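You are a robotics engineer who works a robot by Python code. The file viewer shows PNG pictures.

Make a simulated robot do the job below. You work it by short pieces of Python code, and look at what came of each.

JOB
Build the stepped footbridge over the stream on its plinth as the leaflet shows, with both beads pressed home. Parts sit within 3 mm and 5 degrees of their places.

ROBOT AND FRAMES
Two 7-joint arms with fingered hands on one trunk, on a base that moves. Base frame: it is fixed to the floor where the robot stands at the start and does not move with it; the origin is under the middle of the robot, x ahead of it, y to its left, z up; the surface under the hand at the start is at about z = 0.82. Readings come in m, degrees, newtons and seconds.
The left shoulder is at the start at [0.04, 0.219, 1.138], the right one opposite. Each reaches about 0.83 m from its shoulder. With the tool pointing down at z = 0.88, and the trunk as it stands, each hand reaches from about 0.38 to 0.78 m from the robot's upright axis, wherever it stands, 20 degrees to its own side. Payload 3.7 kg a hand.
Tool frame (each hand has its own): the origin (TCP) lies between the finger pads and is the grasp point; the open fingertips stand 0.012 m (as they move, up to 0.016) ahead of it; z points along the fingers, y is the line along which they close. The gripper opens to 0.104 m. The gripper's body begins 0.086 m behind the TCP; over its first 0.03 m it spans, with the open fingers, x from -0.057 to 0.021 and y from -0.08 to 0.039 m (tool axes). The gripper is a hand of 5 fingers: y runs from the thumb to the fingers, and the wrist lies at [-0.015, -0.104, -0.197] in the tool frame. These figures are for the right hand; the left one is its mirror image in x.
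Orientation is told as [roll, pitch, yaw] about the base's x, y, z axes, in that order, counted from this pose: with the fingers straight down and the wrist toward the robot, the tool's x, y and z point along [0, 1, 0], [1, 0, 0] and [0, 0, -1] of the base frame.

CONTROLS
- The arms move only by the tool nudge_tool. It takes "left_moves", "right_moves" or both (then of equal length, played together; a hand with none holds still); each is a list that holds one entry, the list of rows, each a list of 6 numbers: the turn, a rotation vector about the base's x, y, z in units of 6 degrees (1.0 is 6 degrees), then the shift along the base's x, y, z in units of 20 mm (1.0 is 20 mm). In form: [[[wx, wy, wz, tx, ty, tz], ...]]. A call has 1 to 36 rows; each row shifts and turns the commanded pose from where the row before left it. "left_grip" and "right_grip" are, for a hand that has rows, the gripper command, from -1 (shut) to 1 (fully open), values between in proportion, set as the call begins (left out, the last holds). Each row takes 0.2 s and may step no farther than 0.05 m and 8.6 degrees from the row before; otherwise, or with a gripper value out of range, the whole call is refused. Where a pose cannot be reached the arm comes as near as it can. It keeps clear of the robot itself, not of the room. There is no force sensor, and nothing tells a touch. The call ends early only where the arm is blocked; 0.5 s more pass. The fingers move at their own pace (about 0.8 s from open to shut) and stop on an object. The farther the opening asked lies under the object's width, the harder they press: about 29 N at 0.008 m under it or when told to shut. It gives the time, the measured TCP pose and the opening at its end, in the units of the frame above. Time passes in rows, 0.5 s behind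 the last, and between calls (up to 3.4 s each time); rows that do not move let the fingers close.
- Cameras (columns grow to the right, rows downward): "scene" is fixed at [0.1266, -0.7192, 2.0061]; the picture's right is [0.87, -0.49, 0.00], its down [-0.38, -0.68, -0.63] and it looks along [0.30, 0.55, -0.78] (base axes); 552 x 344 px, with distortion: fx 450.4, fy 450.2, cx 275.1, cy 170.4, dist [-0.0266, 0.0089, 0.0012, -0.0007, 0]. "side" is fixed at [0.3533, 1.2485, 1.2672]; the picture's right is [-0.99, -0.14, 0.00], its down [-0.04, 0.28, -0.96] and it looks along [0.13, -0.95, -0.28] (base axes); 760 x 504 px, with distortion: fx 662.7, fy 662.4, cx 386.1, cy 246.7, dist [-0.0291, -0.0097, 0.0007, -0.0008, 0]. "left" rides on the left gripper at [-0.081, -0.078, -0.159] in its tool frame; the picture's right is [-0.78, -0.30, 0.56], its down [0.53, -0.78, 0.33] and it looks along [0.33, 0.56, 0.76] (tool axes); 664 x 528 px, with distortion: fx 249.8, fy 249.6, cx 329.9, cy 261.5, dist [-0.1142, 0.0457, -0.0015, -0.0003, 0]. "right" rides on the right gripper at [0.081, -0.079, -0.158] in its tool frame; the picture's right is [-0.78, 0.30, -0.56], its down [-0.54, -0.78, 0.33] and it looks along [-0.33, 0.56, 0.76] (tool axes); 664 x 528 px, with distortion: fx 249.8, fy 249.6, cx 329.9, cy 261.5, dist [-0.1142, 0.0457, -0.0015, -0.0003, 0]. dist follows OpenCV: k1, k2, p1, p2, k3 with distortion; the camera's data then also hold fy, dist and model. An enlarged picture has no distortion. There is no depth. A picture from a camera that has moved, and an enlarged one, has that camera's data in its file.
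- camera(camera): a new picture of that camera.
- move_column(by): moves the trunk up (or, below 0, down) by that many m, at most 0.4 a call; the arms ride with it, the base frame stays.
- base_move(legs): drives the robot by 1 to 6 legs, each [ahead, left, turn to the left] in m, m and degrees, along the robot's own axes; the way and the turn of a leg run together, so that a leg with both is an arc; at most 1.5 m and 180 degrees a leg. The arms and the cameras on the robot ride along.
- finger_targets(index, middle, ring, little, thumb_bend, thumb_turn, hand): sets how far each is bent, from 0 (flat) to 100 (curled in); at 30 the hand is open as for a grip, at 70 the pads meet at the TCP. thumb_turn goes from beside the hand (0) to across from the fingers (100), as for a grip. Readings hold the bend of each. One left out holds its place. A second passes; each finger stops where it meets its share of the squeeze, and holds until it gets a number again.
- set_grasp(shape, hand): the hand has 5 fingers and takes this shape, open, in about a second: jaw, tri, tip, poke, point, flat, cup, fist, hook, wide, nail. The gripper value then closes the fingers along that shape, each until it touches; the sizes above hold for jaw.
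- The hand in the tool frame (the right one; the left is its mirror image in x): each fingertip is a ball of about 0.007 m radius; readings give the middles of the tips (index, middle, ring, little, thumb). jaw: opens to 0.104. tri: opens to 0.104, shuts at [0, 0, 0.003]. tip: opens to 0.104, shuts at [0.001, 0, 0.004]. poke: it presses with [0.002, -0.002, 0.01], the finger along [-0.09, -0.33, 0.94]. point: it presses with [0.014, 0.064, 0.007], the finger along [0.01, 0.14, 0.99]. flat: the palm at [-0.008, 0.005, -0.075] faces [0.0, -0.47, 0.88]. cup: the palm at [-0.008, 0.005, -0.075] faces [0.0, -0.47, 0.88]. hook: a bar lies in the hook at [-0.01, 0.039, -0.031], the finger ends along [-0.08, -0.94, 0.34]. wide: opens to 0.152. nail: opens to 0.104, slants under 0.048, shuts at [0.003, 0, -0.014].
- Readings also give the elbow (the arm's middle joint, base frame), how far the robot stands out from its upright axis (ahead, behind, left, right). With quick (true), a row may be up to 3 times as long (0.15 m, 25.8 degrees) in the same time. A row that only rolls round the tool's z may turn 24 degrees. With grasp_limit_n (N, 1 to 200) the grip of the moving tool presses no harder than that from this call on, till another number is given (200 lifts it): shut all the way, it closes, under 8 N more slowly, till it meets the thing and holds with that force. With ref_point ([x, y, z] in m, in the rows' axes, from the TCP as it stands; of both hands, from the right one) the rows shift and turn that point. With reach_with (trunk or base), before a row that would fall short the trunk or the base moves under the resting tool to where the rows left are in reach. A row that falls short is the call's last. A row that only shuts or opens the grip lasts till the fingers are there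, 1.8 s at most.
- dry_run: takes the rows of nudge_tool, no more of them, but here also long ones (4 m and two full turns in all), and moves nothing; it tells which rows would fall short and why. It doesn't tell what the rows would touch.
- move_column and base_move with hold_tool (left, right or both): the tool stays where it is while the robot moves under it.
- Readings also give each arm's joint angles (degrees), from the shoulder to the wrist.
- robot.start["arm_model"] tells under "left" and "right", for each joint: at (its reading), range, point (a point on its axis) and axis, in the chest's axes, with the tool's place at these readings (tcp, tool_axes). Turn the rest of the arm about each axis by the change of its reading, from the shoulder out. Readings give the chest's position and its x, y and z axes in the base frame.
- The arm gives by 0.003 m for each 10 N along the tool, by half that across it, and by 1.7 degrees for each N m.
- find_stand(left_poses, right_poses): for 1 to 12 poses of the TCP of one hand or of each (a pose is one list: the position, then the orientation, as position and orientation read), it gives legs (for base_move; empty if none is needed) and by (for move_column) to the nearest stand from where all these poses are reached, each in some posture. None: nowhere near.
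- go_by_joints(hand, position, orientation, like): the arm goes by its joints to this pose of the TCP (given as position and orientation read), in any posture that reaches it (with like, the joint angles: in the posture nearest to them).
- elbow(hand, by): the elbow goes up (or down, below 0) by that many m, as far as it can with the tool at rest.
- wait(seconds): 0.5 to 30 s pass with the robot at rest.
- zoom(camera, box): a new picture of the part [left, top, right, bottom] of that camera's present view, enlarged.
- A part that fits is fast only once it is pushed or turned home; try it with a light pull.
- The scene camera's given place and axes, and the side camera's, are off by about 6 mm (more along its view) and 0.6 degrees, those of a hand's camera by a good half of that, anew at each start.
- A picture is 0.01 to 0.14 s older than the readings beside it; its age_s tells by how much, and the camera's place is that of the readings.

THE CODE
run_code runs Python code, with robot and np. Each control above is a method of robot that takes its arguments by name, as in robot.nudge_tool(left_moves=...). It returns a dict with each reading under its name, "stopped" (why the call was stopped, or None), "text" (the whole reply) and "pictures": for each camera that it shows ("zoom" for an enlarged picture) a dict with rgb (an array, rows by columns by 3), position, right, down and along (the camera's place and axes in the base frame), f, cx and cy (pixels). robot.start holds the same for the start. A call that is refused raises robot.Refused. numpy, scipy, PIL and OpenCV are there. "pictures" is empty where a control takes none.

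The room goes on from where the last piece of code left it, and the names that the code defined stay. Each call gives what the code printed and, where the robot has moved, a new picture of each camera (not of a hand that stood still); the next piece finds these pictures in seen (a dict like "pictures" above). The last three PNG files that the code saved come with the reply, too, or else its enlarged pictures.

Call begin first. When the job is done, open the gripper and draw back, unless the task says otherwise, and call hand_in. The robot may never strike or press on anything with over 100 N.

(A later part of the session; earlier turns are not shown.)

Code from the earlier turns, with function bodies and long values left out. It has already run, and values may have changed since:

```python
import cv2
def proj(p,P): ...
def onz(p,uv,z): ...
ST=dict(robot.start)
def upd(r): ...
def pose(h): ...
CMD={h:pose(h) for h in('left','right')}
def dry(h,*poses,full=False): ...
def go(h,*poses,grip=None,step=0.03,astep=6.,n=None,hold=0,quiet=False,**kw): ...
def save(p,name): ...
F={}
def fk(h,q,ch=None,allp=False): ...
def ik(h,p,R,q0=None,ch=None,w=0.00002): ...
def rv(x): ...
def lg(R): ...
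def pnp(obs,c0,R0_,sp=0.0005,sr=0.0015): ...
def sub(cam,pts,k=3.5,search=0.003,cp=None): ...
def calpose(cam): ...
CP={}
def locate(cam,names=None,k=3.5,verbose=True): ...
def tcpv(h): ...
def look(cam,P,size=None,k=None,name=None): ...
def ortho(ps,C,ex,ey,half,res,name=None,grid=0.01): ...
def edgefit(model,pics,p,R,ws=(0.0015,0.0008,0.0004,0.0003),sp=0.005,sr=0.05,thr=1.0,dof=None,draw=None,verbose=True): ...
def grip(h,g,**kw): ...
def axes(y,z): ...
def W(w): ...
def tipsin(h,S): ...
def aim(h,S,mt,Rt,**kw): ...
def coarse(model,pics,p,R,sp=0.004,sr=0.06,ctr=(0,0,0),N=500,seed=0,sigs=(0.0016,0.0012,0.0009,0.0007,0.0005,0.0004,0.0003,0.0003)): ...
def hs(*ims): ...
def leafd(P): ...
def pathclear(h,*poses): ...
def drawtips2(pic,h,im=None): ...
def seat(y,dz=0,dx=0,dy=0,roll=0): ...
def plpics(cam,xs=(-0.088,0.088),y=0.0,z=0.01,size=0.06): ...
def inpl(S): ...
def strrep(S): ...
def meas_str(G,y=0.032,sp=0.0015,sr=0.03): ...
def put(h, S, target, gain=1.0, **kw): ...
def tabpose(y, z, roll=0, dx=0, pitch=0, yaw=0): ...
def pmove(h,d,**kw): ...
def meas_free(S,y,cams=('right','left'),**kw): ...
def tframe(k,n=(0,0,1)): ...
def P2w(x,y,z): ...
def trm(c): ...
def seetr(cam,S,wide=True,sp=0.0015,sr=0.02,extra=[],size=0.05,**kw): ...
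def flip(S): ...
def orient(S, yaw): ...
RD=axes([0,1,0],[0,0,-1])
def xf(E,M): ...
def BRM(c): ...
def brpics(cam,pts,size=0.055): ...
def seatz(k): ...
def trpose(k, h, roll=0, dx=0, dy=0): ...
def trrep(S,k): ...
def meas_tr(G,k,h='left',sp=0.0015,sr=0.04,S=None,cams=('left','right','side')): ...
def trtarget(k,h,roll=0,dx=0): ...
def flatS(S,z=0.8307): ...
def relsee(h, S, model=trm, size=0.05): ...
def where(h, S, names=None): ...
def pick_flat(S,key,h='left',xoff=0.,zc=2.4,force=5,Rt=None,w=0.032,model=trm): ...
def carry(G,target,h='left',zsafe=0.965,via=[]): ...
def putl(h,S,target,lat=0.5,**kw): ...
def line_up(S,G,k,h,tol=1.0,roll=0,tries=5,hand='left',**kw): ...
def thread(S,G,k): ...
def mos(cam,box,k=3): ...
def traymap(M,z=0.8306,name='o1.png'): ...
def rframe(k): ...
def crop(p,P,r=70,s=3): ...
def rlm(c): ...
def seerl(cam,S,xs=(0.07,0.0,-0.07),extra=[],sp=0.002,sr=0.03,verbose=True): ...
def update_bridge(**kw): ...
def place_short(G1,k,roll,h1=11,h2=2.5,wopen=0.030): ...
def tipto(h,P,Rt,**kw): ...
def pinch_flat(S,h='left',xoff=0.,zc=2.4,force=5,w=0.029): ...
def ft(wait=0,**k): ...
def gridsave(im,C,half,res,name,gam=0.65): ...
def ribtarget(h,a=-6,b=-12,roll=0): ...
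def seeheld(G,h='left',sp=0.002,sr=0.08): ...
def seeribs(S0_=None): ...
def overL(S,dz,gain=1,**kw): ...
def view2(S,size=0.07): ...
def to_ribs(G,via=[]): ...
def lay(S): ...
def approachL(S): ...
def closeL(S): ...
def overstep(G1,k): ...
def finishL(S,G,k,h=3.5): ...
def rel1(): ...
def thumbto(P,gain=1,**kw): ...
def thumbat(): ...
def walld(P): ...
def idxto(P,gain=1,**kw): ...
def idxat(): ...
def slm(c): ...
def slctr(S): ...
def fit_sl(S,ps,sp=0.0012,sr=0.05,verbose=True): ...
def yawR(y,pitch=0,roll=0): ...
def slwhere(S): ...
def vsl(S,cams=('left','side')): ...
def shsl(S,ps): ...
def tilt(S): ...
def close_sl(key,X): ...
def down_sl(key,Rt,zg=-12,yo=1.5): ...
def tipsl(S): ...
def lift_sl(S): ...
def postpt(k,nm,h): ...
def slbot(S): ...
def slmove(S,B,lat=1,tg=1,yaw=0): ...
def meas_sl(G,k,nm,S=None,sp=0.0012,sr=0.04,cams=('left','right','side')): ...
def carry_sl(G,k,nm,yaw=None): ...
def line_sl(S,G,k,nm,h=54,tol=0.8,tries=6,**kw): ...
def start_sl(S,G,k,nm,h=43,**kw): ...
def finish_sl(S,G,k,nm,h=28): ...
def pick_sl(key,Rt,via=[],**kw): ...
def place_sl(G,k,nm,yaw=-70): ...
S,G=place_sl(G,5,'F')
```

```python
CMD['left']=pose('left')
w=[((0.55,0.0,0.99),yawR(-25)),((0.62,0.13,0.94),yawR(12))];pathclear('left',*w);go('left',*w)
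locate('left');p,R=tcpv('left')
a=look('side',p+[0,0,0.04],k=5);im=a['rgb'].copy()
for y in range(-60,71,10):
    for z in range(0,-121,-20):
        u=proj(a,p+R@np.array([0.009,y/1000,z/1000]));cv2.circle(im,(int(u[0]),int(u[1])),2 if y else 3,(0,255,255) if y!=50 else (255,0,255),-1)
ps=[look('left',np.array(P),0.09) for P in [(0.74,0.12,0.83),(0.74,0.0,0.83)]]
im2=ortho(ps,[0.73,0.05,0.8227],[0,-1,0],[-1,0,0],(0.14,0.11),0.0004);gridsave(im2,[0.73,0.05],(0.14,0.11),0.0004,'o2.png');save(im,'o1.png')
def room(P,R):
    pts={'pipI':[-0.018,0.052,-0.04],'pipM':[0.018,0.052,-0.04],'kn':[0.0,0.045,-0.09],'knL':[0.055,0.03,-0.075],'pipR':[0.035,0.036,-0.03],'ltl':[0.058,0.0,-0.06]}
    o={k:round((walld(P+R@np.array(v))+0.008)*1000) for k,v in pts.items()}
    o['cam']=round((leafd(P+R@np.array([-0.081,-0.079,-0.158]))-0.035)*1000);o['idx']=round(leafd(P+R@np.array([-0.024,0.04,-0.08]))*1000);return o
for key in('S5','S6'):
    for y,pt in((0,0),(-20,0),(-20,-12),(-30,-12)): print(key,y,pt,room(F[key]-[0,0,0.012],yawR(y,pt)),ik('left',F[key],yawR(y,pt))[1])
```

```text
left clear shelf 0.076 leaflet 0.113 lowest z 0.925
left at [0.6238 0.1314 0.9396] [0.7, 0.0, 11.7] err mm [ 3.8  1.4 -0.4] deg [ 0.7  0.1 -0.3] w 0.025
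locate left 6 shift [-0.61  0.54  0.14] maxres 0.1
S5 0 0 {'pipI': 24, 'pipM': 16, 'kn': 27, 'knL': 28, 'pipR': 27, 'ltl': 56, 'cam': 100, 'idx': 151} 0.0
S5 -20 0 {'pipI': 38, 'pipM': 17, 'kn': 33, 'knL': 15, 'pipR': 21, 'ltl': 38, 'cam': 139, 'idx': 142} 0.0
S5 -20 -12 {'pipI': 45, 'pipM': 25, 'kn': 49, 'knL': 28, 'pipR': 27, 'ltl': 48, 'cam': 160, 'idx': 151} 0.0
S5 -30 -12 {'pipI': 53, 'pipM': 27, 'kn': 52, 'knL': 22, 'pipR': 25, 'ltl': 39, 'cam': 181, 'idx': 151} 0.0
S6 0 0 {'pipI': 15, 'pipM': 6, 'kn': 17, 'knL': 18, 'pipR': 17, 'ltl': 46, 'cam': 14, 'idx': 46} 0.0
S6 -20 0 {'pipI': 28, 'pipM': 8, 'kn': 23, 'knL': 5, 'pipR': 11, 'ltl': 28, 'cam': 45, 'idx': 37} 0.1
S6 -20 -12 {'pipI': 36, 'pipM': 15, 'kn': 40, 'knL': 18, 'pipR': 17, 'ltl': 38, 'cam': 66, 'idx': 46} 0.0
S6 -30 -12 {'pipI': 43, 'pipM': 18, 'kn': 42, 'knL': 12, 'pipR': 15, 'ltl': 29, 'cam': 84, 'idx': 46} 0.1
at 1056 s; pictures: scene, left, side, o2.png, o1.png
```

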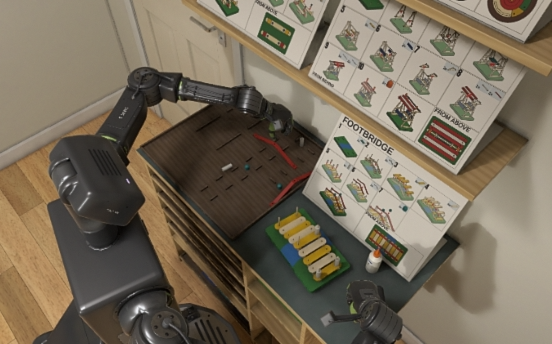

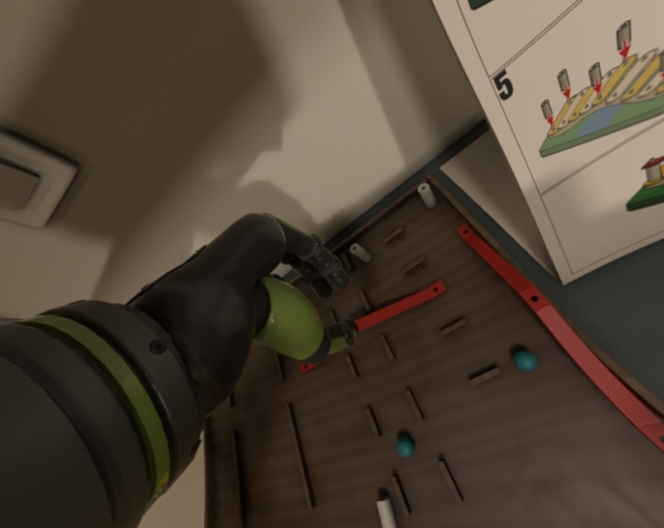

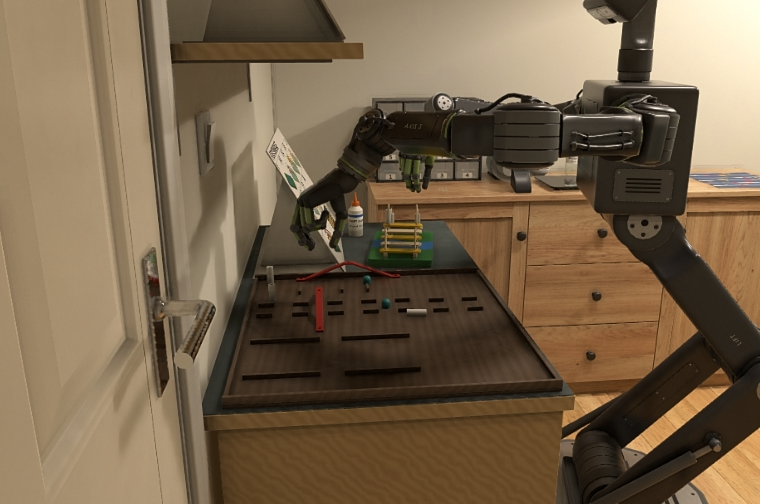

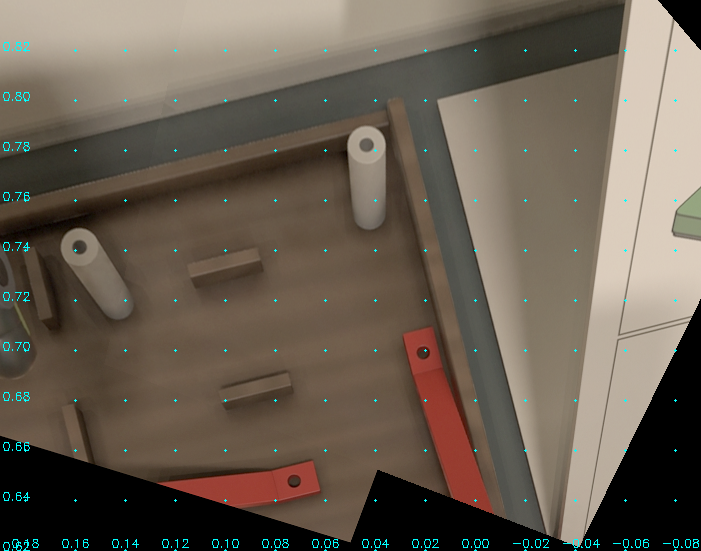

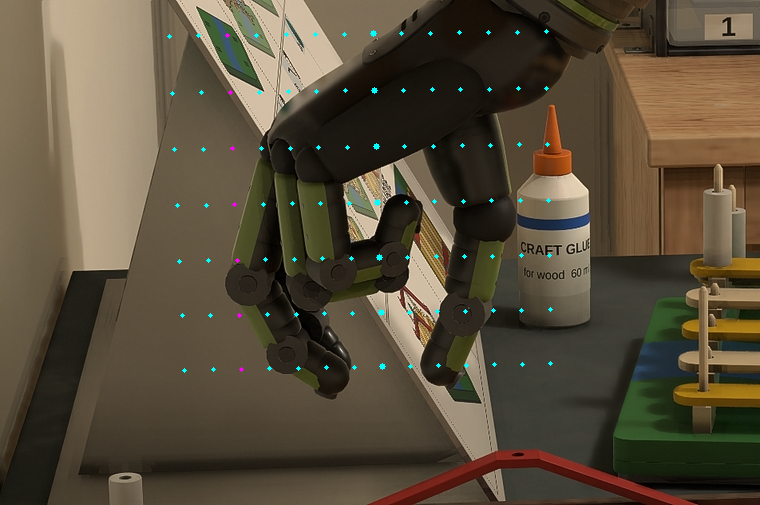

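```python
print([onz(a,u,0.825).round(3) for u in ((80,472),(465,464))])
def pick_sl2(key,Rt,w,**kw):
    CMD['left']=pose('left')
    c=pathclear('left',*w,(F[key],Rt));r=dry('left',*w,(F[key]-[0,0,0.01],Rt))
    if 'every row' not in r['text'] or min(c[:2])<0.012: raise RuntimeError('path')
    go('left',*w,quiet=True,step=0.02);grip('left',W(0.024),grasp_limit_n=5)
    X=down_sl(key,Rt,**kw);F.pop(key);S=X
    for w_ in (0.016,0.011,0.006):
        grip('left',W(w_),grasp_limit_n=5);upd(robot.wait(seconds=0.7));slwhere(S);ps=vsl(S);S=fit_sl(S,ps,verbose=False)
        print(w_,ST['left_gripper_width'],tipsl(S).round(1).tolist(),tilt(S));shsl(S,ps)
        if np.abs(tilt(S)).max()>12: raise RuntimeError('tilt')
    return lift_sl(S)
Rt=yawR(-5,-4)
G=pick_sl2('S5',Rt,[(F['S5']+[-0.012,0,0.05],Rt)])
```

```text
[array([ 0.809, -0.066,  0.825]), array([ 0.646, -0.1  ,  0.825])]
left clear shelf 0.075 leaflet 0.118 lowest z 0.845
every row is in reach
left fingertips at the last pose, as now bent (base frame): [[0.733, 0.129, 0.848], [0.734, 0.147, 0.848], [0.706, 0.166, 0.905], [0.705, 0.177, 0.911], [0.695, 0.141, 0.846]]
sleeve from tips [0.4 0.7 0.8] [[-9.1, 18.9, 3.8], [9.5, 19.1, 3.5], [-0.6, -19.9, 3.7]]
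0.016 0.017 [[-8.6, 13.0, -11.2], [8.3, 13.1, -10.2], [-0.8, -16.6, -11.5]] [0. 0.]
0.011 0.0121 [[-9.1, 8.8, -10.5], [9.5, 9.1, -11.3], [-0.2, -11.7, -11.2]] [ 0.4 -1.1]
0.006 0.0076 [[-6.9, 9.0, -10.7], [9.3, 8.7, -11.6], [0.6, -11.4, -11.4]] [-0.3 -1.2]
edgefit inl 127/192 med 0.070 mm d [ 0.04 -0.02 -0.02] [-0.14 -0.05  0.  ]
lifted 0.0077 [[-8.2, 7.9, -10.1], [9.9, 8.7, -11.4], [1.0, -11.6, -10.3]] [0.7168 0.1404 0.8762] tilt [ 1.  -2.3]
at 1069 s; pictures: scene, left, side, o1.png
```

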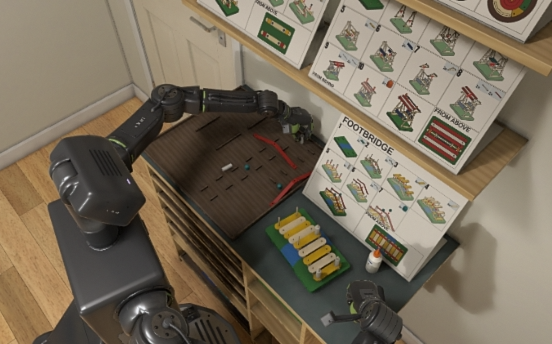

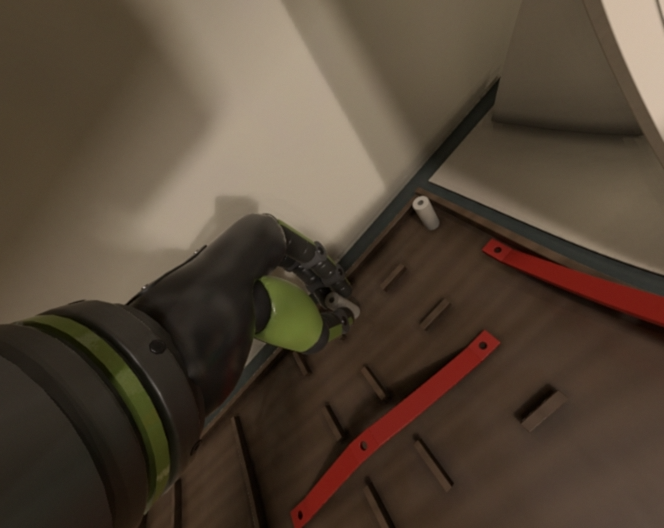

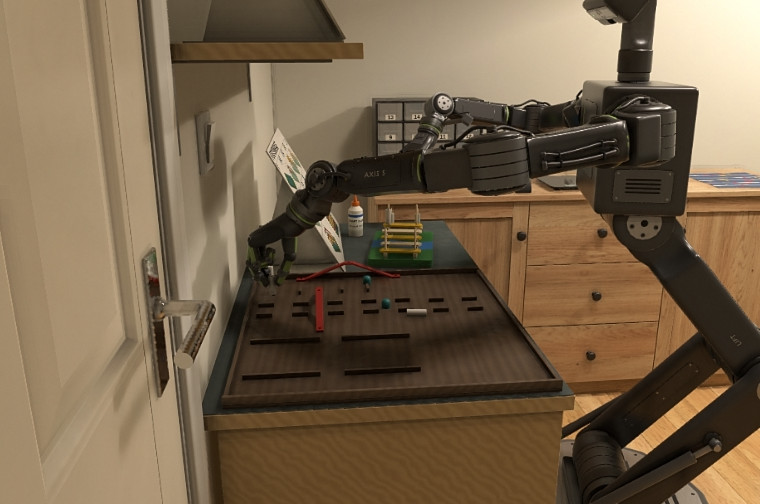

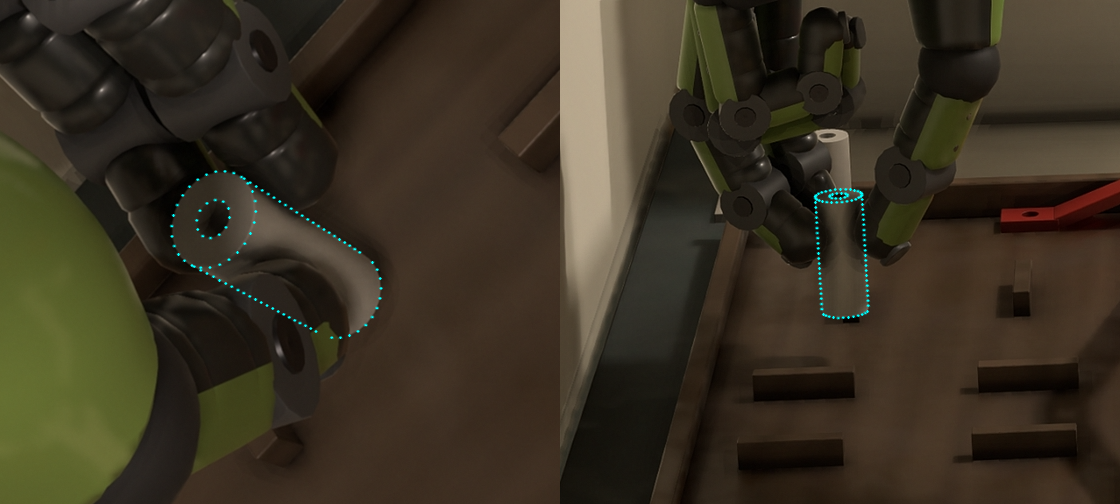

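```python
c=CMD['left'][0];go('left',(c+[-0.015,0,0.035],None),((0.58,0.12,0.925),None),step=0.02,quiet=True)
S,G=place_sl(G,1,'F',yaw=-60)
```

```text
left clear shelf 0.074 leaflet 0.110 lowest z 0.937
left at [ 0.5425 -0.1152  0.9503] [-1.7, -5.2, -60.2] err mm [-0.7 -2.4 -1.8] deg [ 0.4 -0.4 -0.2] w 0.0078
plinth vs map (array([-0.1,  0.1, -0. ]), array([-0.,  0.,  0.]))
tabs [-87.91 -31.48  -9.4 ] [ 88.09 -31.58  -9.4 ] rot [-0.    0.   -0.03]
tabs [-87.74  32.25  -9.4 ] [88.26 32.36 -9.4 ] rot [-0.    0.    0.04]
edgefit inl 104/289 med 0.146 mm d [-0.27  0.08  0.2 ] [-0.3  -0.56  0.  ]
bottom vs post [ 3.41  1.23 69.73] tilt [-0.8  1.6]
edgefit inl 108/288 med 0.121 mm d [-0.05 -0.01  0.06] [-0.08 -0.14  0.  ]
bottom vs post [-1.34 -0.66 55.53] tilt [1.4 2.1]
edgefit inl 105/288 med 0.147 mm d [-0.2  -0.    0.11] [-0.04 -0.36  0.  ]
bottom vs post [-0.56  0.26 53.54] tilt [0.4 0.9]
edgefit inl 118/288 med 0.134 mm d [-0.1   0.01  0.12] [ 0.03 -0.13  0.  ]
bottom vs post [-0.43 -0.12 43.5 ] tilt [0.6 0.8]
in hand [ 0.1 -0.  -0.2] 0.0083
edgefit inl 150/288 med 0.089 mm d [-0.15  0.07  0.16] [-0.13 -0.28  0.  ]
bottom vs post [-0.27  0.08  3.87] tilt [-0.4  0.2]
at 1085 s; pictures: scene, left, side, o1.png
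```

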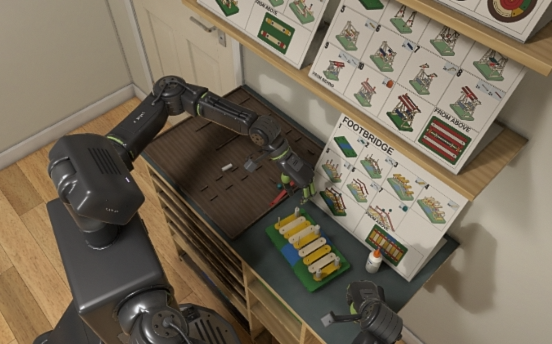

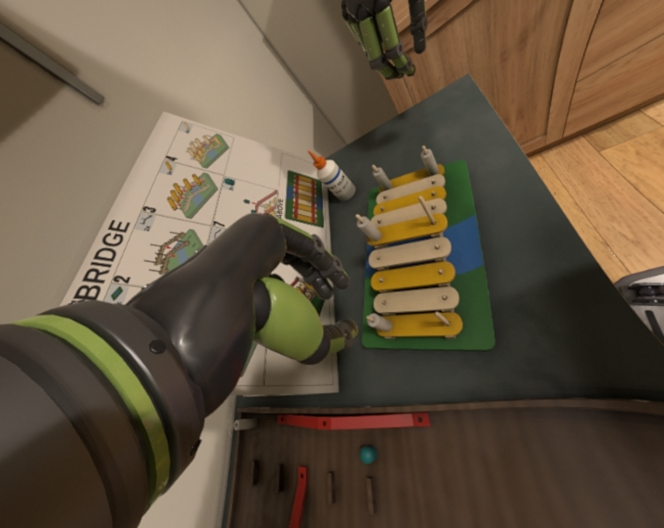

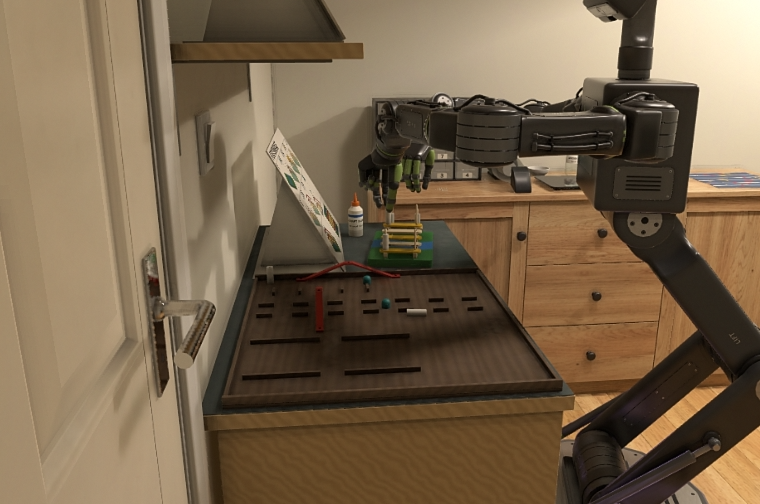

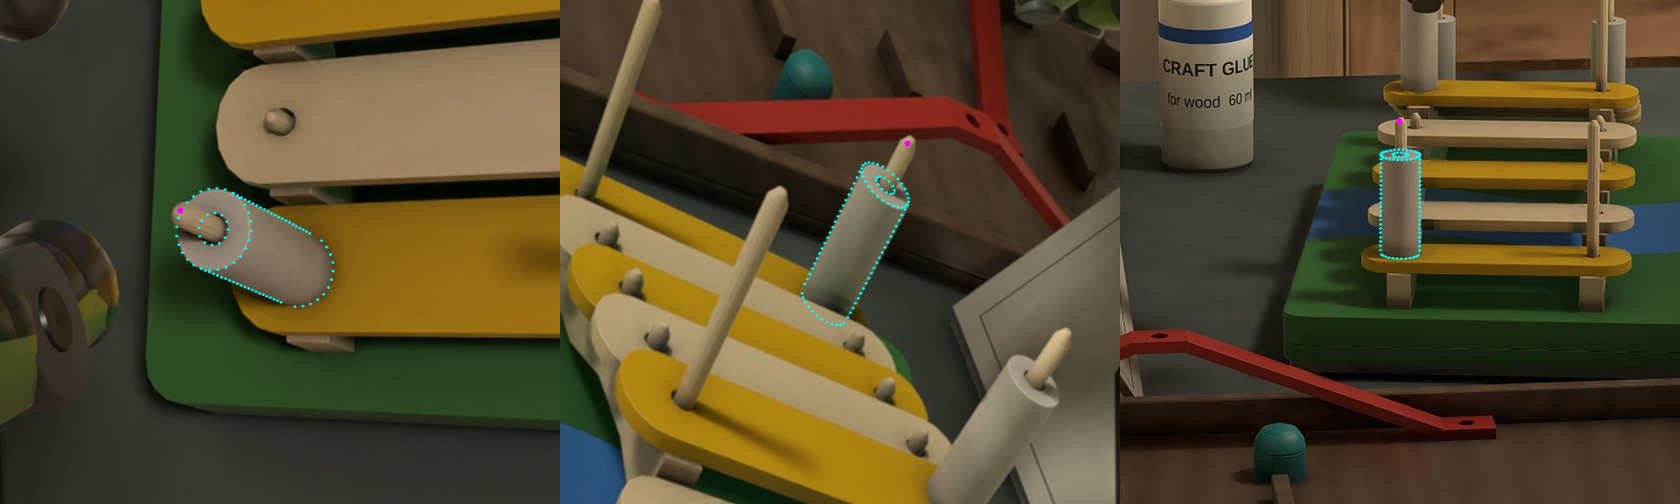

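```python
CMD['left']=pose('left')
Rt=yawR(-16,-8)
for dz in (0.04,0,-0.012): print(room(F['S6']+[0,0,dz],Rt))
w=[((0.56,0.0,0.97),yawR(-35)),((0.62,0.07,0.925),Rt),(F['S6']+[-0.025,0.004,0.04],Rt)]
c=pathclear('left',*w,(F['S6'],Rt));r=dry('left',*w,(F['S6']-[0,0,0.01],Rt))
if 'every row' in r['text'] and min(c[:2])>0.012:
    go('left',*w,step=0.015);locate('left');shsl((F['S6'],np.eye(3)),vsl((F['S6'],np.eye(3))))
```

```text
{'pipI': 30, 'pipM': 12, 'kn': 33, 'knL': 16, 'pipR': 16, 'ltl': 39, 'cam': 74, 'idx': 44}
{'pipI': 30, 'pipM': 12, 'kn': 33, 'knL': 16, 'pipR': 16, 'ltl': 39, 'cam': 57, 'idx': 44}
{'pipI': 30, 'pipM': 12, 'kn': 33, 'knL': 16, 'pipR': 16, 'ltl': 39, 'cam': 53, 'idx': 44}
left clear shelf 0.085 leaflet 0.056 lowest z 0.845
every row is in reach
left fingertips at the last pose, as now bent (base frame): [[0.767, 0.028, 0.85], [0.772, 0.045, 0.85], [0.744, 0.071, 0.905], [0.745, 0.082, 0.911], [0.733, 0.049, 0.845]]
left at [0.7286 0.0473 0.9007] [0.2, -8.1, -16.4] err mm [1.4 1.  0.3] deg [ 0.2 -0.2 -0.4] w 0.0241
locate left 4 shift [-0.62 -0.22  0.08] maxres 0.05
at 1090 s; pictures: scene, left, side, o1.png
```

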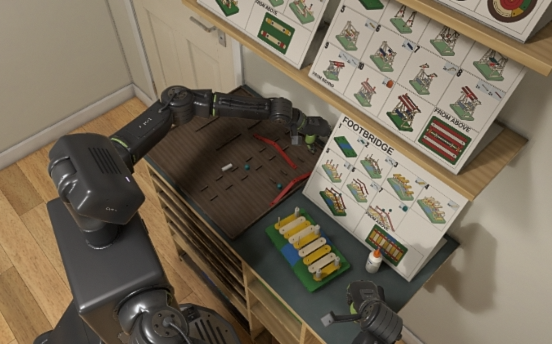

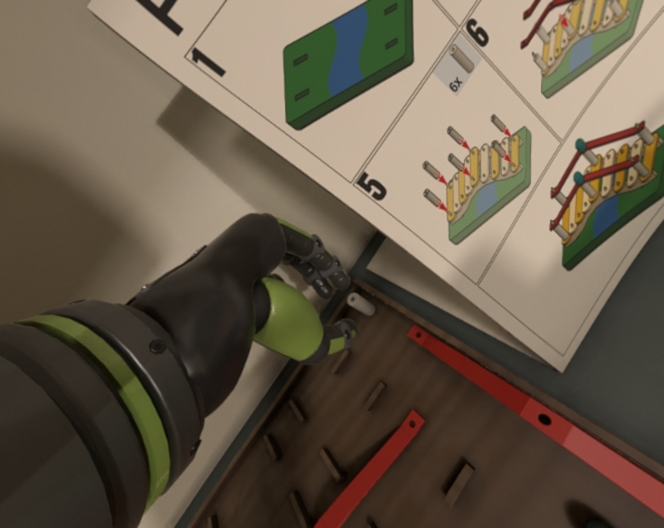

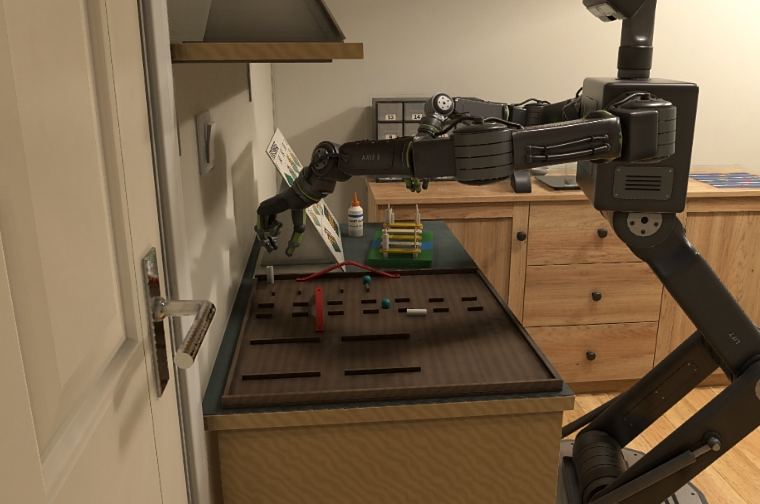

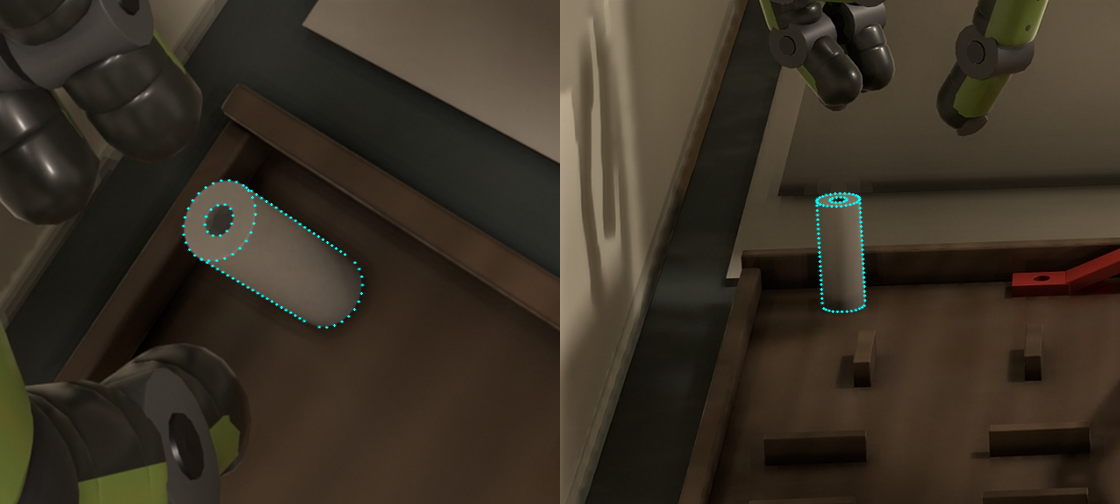

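```python
G=pick_sl2('S6',Rt,[(F['S6']+[-0.006,0,0.04],Rt)],zg=-10.5)
```

```text
left clear shelf 0.114 leaflet 0.056 lowest z 0.845
every row is in reach
left fingertips at the last pose, as now bent (base frame): [[0.766, 0.027, 0.849], [0.771, 0.044, 0.849], [0.742, 0.069, 0.905], [0.744, 0.08, 0.911], [0.732, 0.047, 0.845]]
sleeve from tips [0.1 1.  0.8] [[-9.2, 19.4, 4.5], [8.2, 20.0, 3.6], [1.6, -19.9, 3.1]]
sleeve from tips [ 0.1 -0.1  0.4] [[-9.2, 19.4, 4.5], [8.2, 20.0, 3.6], [1.6, -19.9, 3.1]]
few holes
0.016 0.0176 [[-10.7, 12.3, -7.2], [7.5, 11.9, -8.0], [-2.1, -17.8, -10.7]] [-0.2  0. ]
few holes
0.011 0.0144 [[-8.7, 7.9, -7.4], [9.7, 8.2, -7.8], [0.7, -12.9, -9.6]] [-1.8 -2.9]
few holes
0.006 0.0126 [[-7.0, 10.0, -7.5], [8.5, 8.9, -10.1], [1.1, -11.6, -10.8]] [-2.5 -6. ]
edgefit inl 119/192 med 0.074 mm d [ 0.03 -0.01  0.01] [-0.29 -0.04  0.  ]
lifted 0.0089 [[-7.2, 8.7, -8.1], [10.3, 7.9, -10.1], [1.1, -11.6, -10.1]] [0.7516 0.0395 0.8767] tilt [-1.7 -4.8]
at 1104 s; pictures: scene, left, side, o1.png
```

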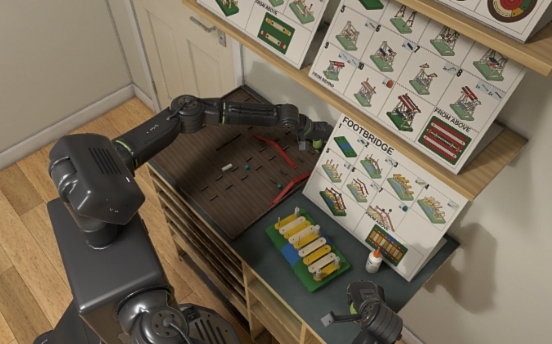

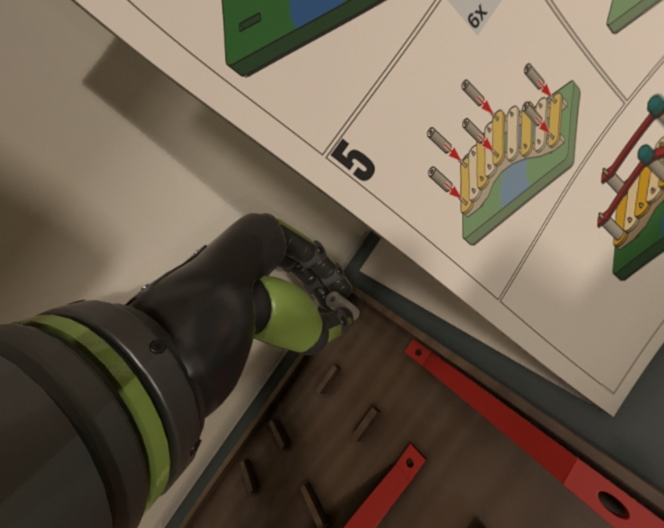

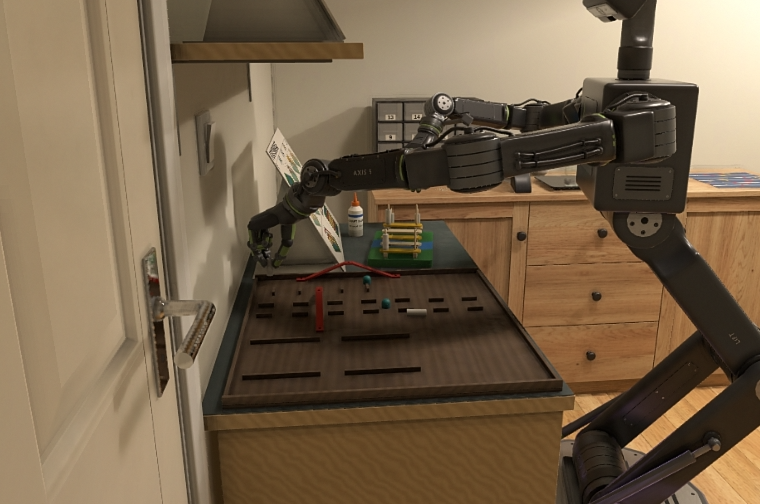

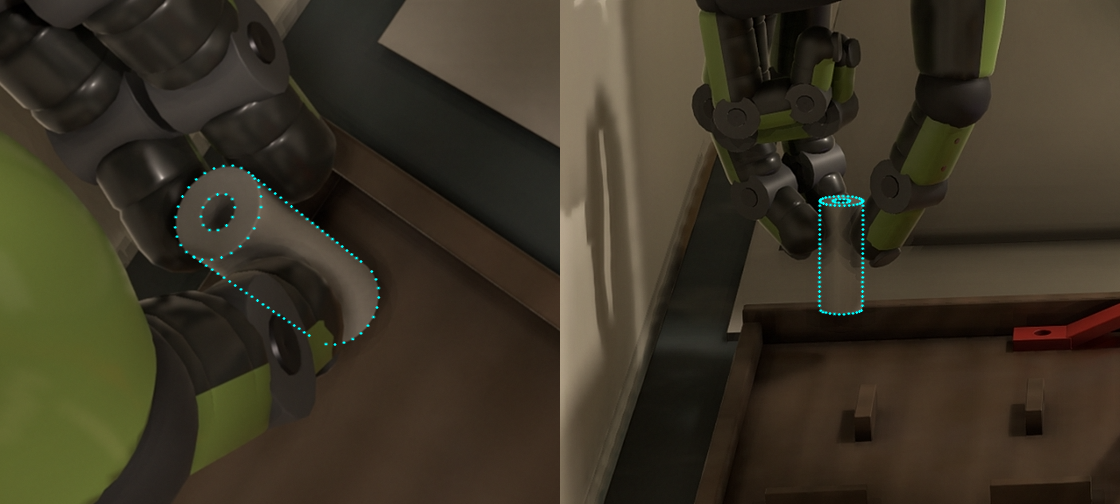

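```python
c=CMD['left'][0];w=[(c+[-0.02,0.004,0.04],None),((0.57,0.07,0.925),None)];pathclear('left',*w);go('left',*w,step=0.015,quiet=True)
S,G=place_sl(G,1,'N',yaw=-60)
```

```text
left clear shelf 0.102 leaflet 0.055 lowest z 0.855
left clear shelf 0.114 leaflet 0.136 lowest z 0.938
left at [ 0.4789 -0.1158  0.9553] [-5.3, -7.7, -59.4] err mm [-0.5  0.9  2.5] deg [-0.1  0.2 -0.1] w 0.0074
plinth vs map (array([-0. ,  0.2, -0. ]), array([ 0., -0., -0.]))
tabs [-87.76 -31.42  -9.4 ] [ 88.24 -31.66  -9.4 ] rot [-0.    0.   -0.08]
tabs [-87.94  32.4   -9.4 ] [88.06 32.14 -9.4 ] rot [-0.    0.   -0.09]
edgefit inl 84/271 med 0.169 mm d [-0.28  0.13  0.1 ] [-0.54 -0.34  0.  ]
bottom vs post [ 1.06  0.92 73.02] tilt [-0.5  4.3]
edgefit inl 122/290 med 0.107 mm d [-0.18  0.09  0.11] [-0.19 -0.27  0.  ]
bottom vs post [-0.08  0.78 52.98] tilt [-0.2 -0.3]
edgefit inl 120/290 med 0.110 mm d [-0.16  0.05  0.13] [-0.16 -0.23  0.  ]
bottom vs post [-0.47  0.2  43.25] tilt [-0.2 -0.4]
in hand [ 0.1 -0.1 -0.1] 0.0078
edgefit inl 167/290 med 0.102 mm d [-0.03 -0.02  0.09] [-0.08 -0.19  0.  ]
bottom vs post [0.18 0.29 4.08] tilt [-0.   0.1]
at 1120 s; pictures: scene, left, side, o1.png
```

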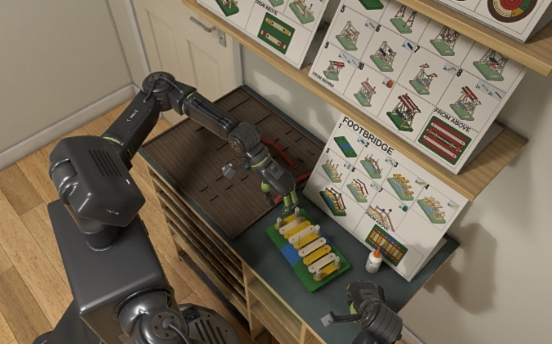

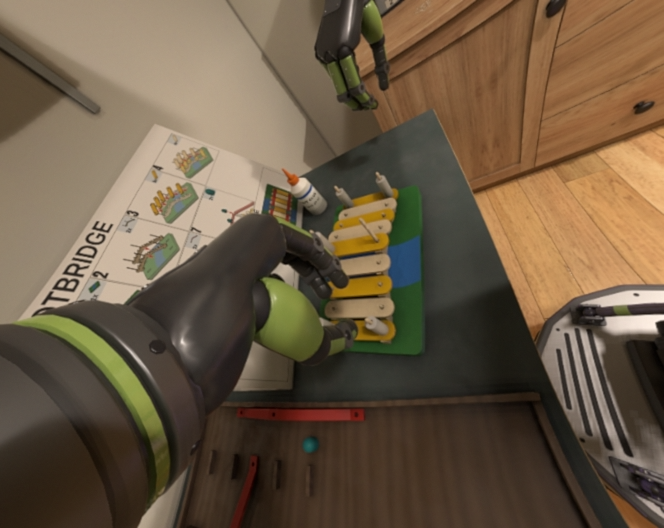

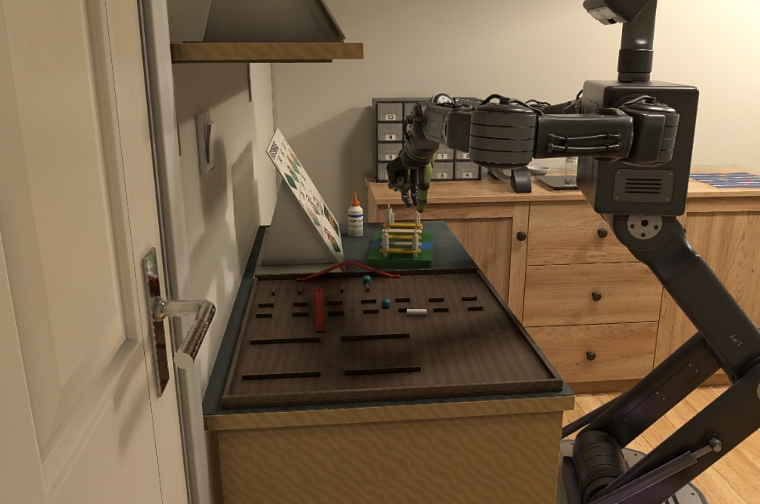

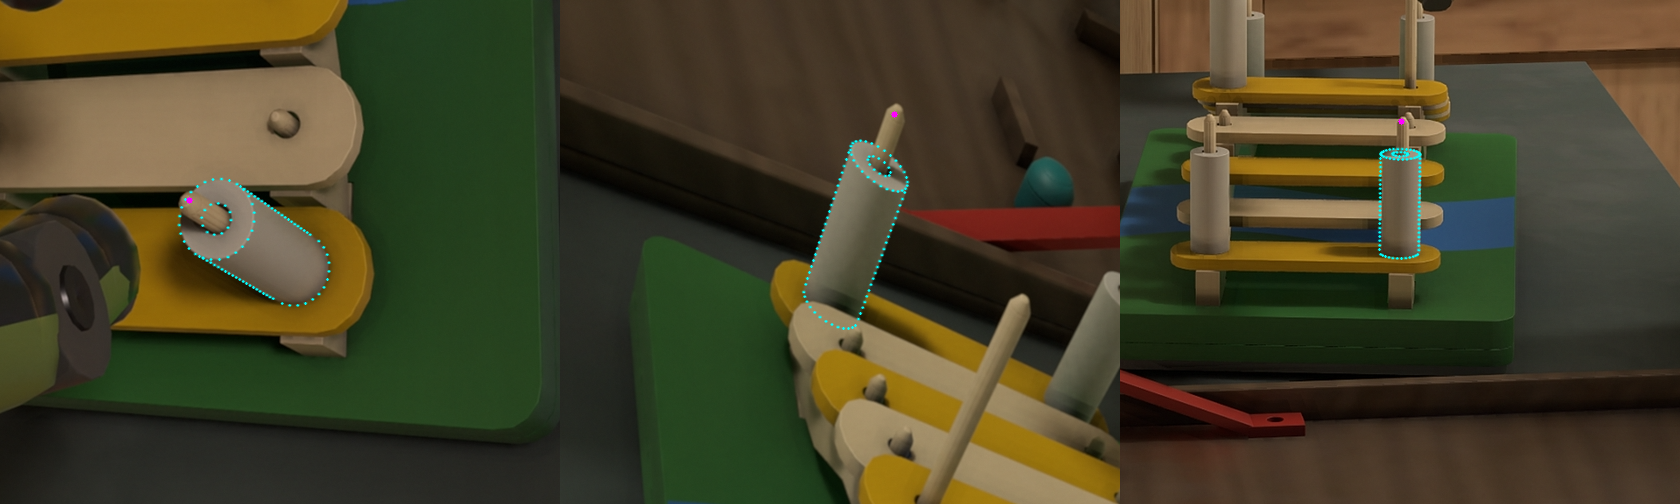

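```python
def RH(phi,dip=0):
    z=np.array([np.cos(np.radians(phi)),np.sin(np.radians(phi)),0]);y=np.array([-z[1],z[0],0]);return axes(y,z)
CMD['left']=pose('left')
P=postpt(5,'N',54+17);print(P)
for phi in (-20,-30,-40,-50,-60):
    q,e=ik('left',P,RH(phi));pts=fk('left',q,allp=True);print(phi,q,e)
for phi in (-30,-45):
    print(phi);dry('left',((0.46,0.05,1.0),yawR(0)),((0.48,-0.05,1.02),rv(0.5*lg(RH(phi)@yawR(0).T))@yawR(0)),((0.48,-0.12,1.02),RH(phi)),(P+[0,0,0.04],RH(phi)),(P-[0,0,0.025],RH(phi)))
```

```text
[ 0.486  -0.2154  0.9575]
-20 [  6.3 -12.9 -55.8 101.5  95.5  74.6 -26.6] 0.0
-30 [ 11.1  -3.  -59.5 108.8 108.2  72.5 -28.1] 0.0
-40 [ 21.2   8.7 -66.8 114.4 122.1  73.8 -24. ] 0.0
-50 [ 32.8  19.2 -75.4 118.1 133.   71.8 -15.7] 0.0
-60 [ 43.4  27.4 -83.3 119.6 139.2  64.5  -6.3] 0.0
-30
left hand would fall short: row 9 (row 9: joint 4 at its end (1 is at the shoulder); short by 0.013 m and 10.0 degrees; another posture of the arm reaches the last pose; with reach_with the robot looks for a place from which the rows are in reach)
left fingertips at the last pose, as now bent (base frame): [[0.501, -0.2, 0.941], [0.5, -0.2, 0.923], [0.436, -0.193, 0.907], [0.43, -0.191, 0.895], [0.479, -0.233, 0.932]]
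-45
every row is in reach
left fingertips at the last pose, as now bent (base frame): [[0.504, -0.204, 0.941], [0.503, -0.203, 0.923], [0.444, -0.181, 0.907], [0.438, -0.177, 0.895], [0.475, -0.23, 0.932]]
at 1120 s; pictures: scene, side
```

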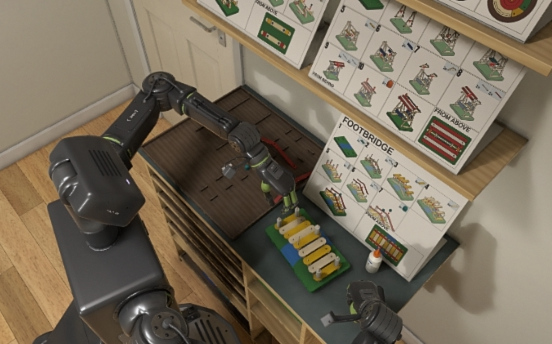

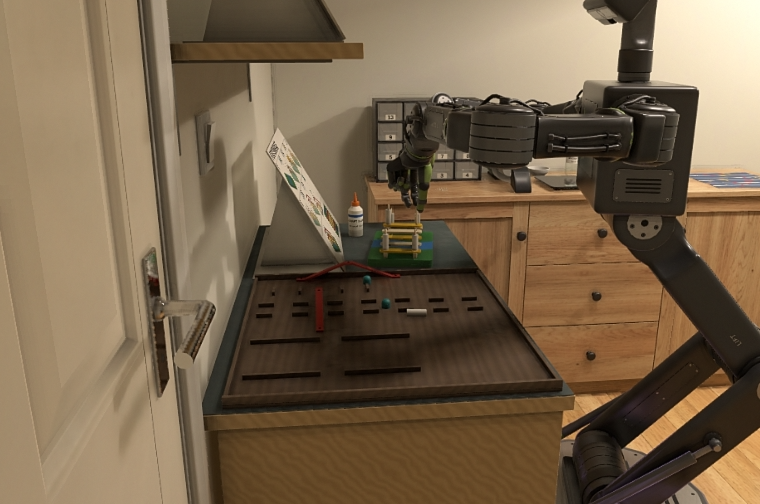

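```python
w=[((0.47,-0.02,0.985),yawR(-30)),((0.44,0.20,0.92),yawR(20))];go('left',*w)
locate('left')
def Rz2(z):
    z=np.array(z,float);z/=np.linalg.norm(z);x=np.cross([0,0,1],z);x/=np.linalg.norm(x);return np.c_[x,np.cross(z,x),z]
ax=np.array([-0.996,-0.087,0]);SLy=(np.array([0.446,0.174,0.8331])+0.017*ax,Rz2(ax))
def fit_ly(S,ps,sp=0.002,sr=0.08,verbose=True):
    S=coarse(slm,ps,*S,sp=sp,sr=sr,ctr=(0,0,-0.017),N=400,sigs=(0.0012,0.0009,0.0007,0.0005,0.0004,0.0003))
    p,R=edgefit(slm,ps,*S,ws=(0.0008,0.0004,0.0003),verbose=verbose);return p,Rz2(R[:,2])
ps=vsl(SLy);SLy=fit_ly(SLy,ps);shsl(SLy,ps);print(slctr(SLy),SLy[1][:,2])
C=slctr(SLy);yw=np.degrees(np.arctan2(-SLy[1][1,2],-SLy[1][0,2]))+90;print(yw)
dry('left',(C+[0,0,0.07],yawR(yw)),(C,yawR(yw)));print(ik('left',C,yawR(yw)))
ps=[look('left',C,0.05)];im=ortho(ps,[0.445,0.17,0.8346],[0,-1,0],[-1,0,0],(0.05,0.05),0.0002);gridsave(im,[0.445,0.17],(0.05,0.05),0.0002,'o2.png')
```

```text
left at [0.4435 0.2005 0.9208] [0.2, -0.3, 19.9] err mm [3.5 0.5 0.8] deg [ 0.3 -0.2 -0.1] w 0.0269
locate left 5 shift [-0.98  0.31  0.74] maxres 0.11
edgefit inl 140/193 med 0.059 mm d [0.13 0.01 0.15] [13.43  1.85  0.58]
[0.4466 0.1742 0.8327] [-0.9936 -0.1126 -0.0008]
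96.46433996980288
every row is in reach
left fingertips at the last pose, as now bent (base frame): [[0.455, 0.195, 0.829], [0.437, 0.193, 0.83], [0.425, 0.165, 0.888], [0.413, 0.162, 0.895], [0.451, 0.155, 0.83]]
(array([  79.7,   51. ,  -97.8,  107.9,   63.1, -110.8,  154. ]), 0.0)
at 1124 s; pictures: scene, left, side, o1.png, o2.png
```

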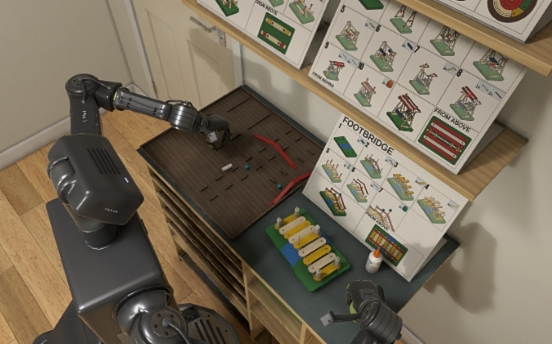

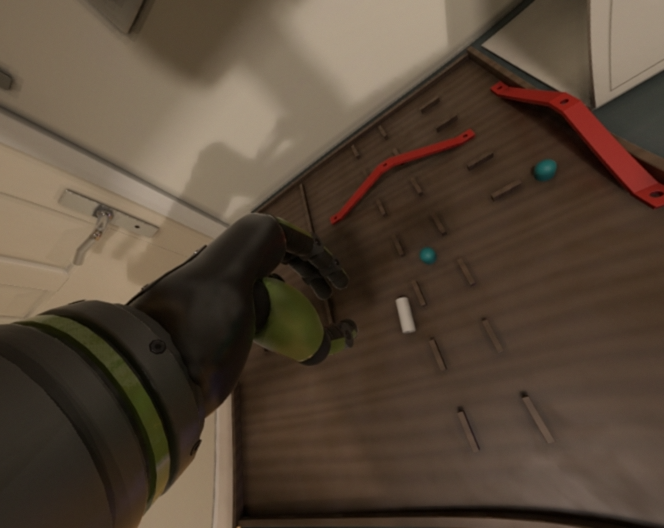

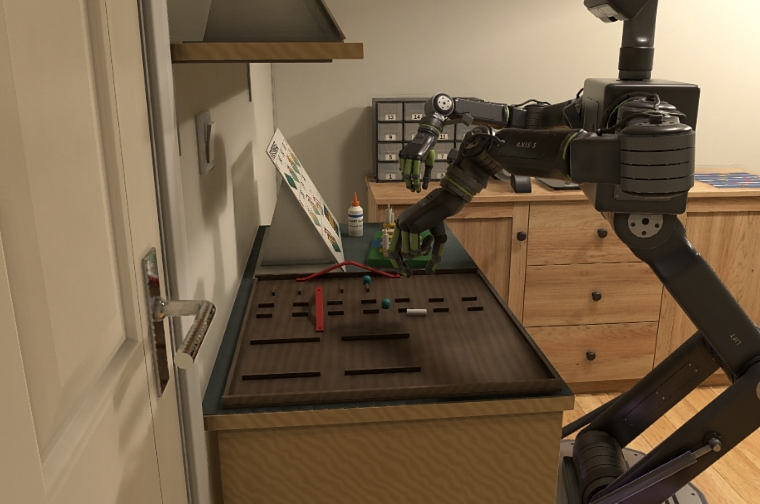

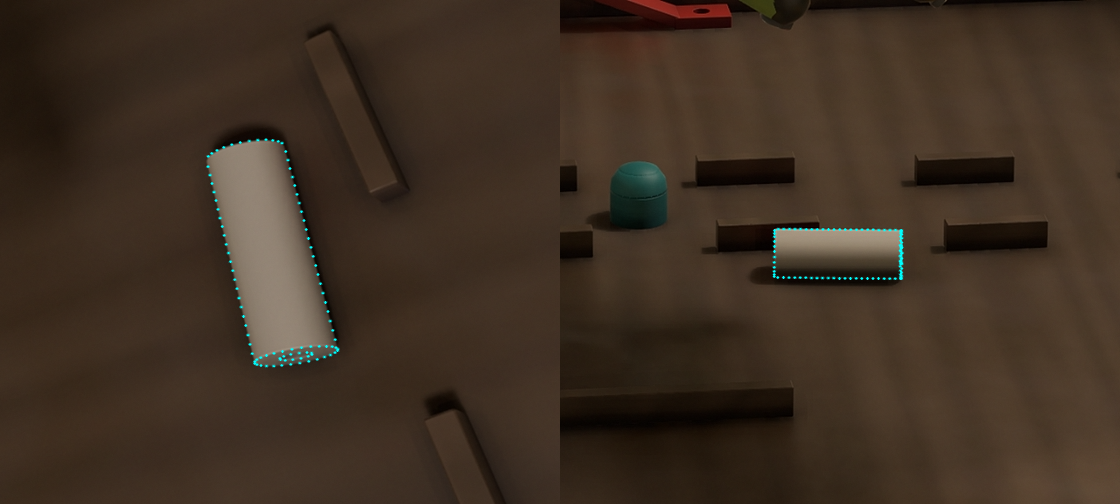

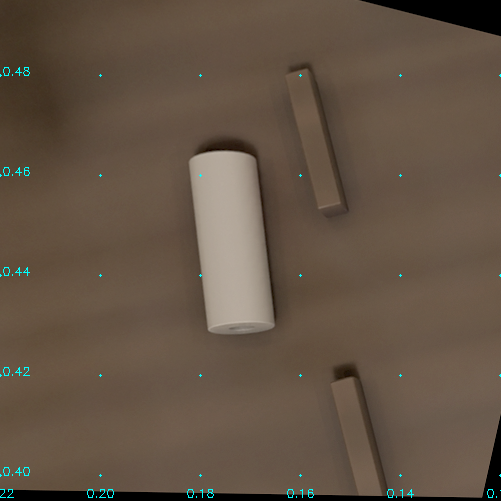

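```python
CMD['left']=pose('left')
SF=(np.r_[C[:2],0.8266],rv([0,0,np.radians(yw-90)]))   # x along the sleeve, away from the robot
def relF():
    c0,Ra=calpose('left');o=sub('left',{n:F[n] for n in F if np.linalg.norm(F[n]-c0)<0.40},3.0)
    if len(o)>=3:
        c,R,e=pnp(list(o.values()),c0,Ra,sp=0.001);CP['left']=(c,R,ST['time']);return SF
    print('few');CP.pop('left',None);ps=[look('left',C,0.03)]
    Sx=coarse(slm,ps,*SLy,sp=0.0015,sr=0.002,N=200,sigs=(0.0012,0.0008,0.0005,0.0003));p=edgefit(slm,ps,*Sx,ws=(0.0006,0.0004,0.0003),sr=0.001,verbose=False)[0]
    return SF[0]+p-SLy[0],SF[1]
go('left',(C+[0,0,0.07],yawR(yw)),step=0.02);grip('left',W(0.023),grasp_limit_n=5);CP.pop('left',None)
aim('left',SF,[-5.5,0,35],RD,quiet=True,step=0.012)
X=relF();aim('left',X,[-5.5,0,20],RD,quiet=True,step=0.006)
X=relF();print(tipsin('left',X)[[0,1,4]].tolist());aim('left',X,[-5.5,0,12],RD,quiet=True,step=0.004,gain=0.9)
X=relF();print(tipsin('left',X)[[0,1,4]].tolist());shsl(SLy,vsl(SLy))
```

```text
left at [0.4455 0.1741 0.9011] [0.1, -0.1, 96.9] err mm [-1.1 -0.1 -1.6] deg [0.1 0.1 0.4] w 0.0269
few
few
[[3.8, 19.1, 21.3], [-15.1, 18.1, 20.9], [-5.3, -18.0, 21.6]]
few
[[4.1, 19.3, 12.3], [-14.8, 18.2, 11.8], [-4.7, -17.9, 12.3]]
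at 1131 s; pictures: scene, left, side, o1.png
```

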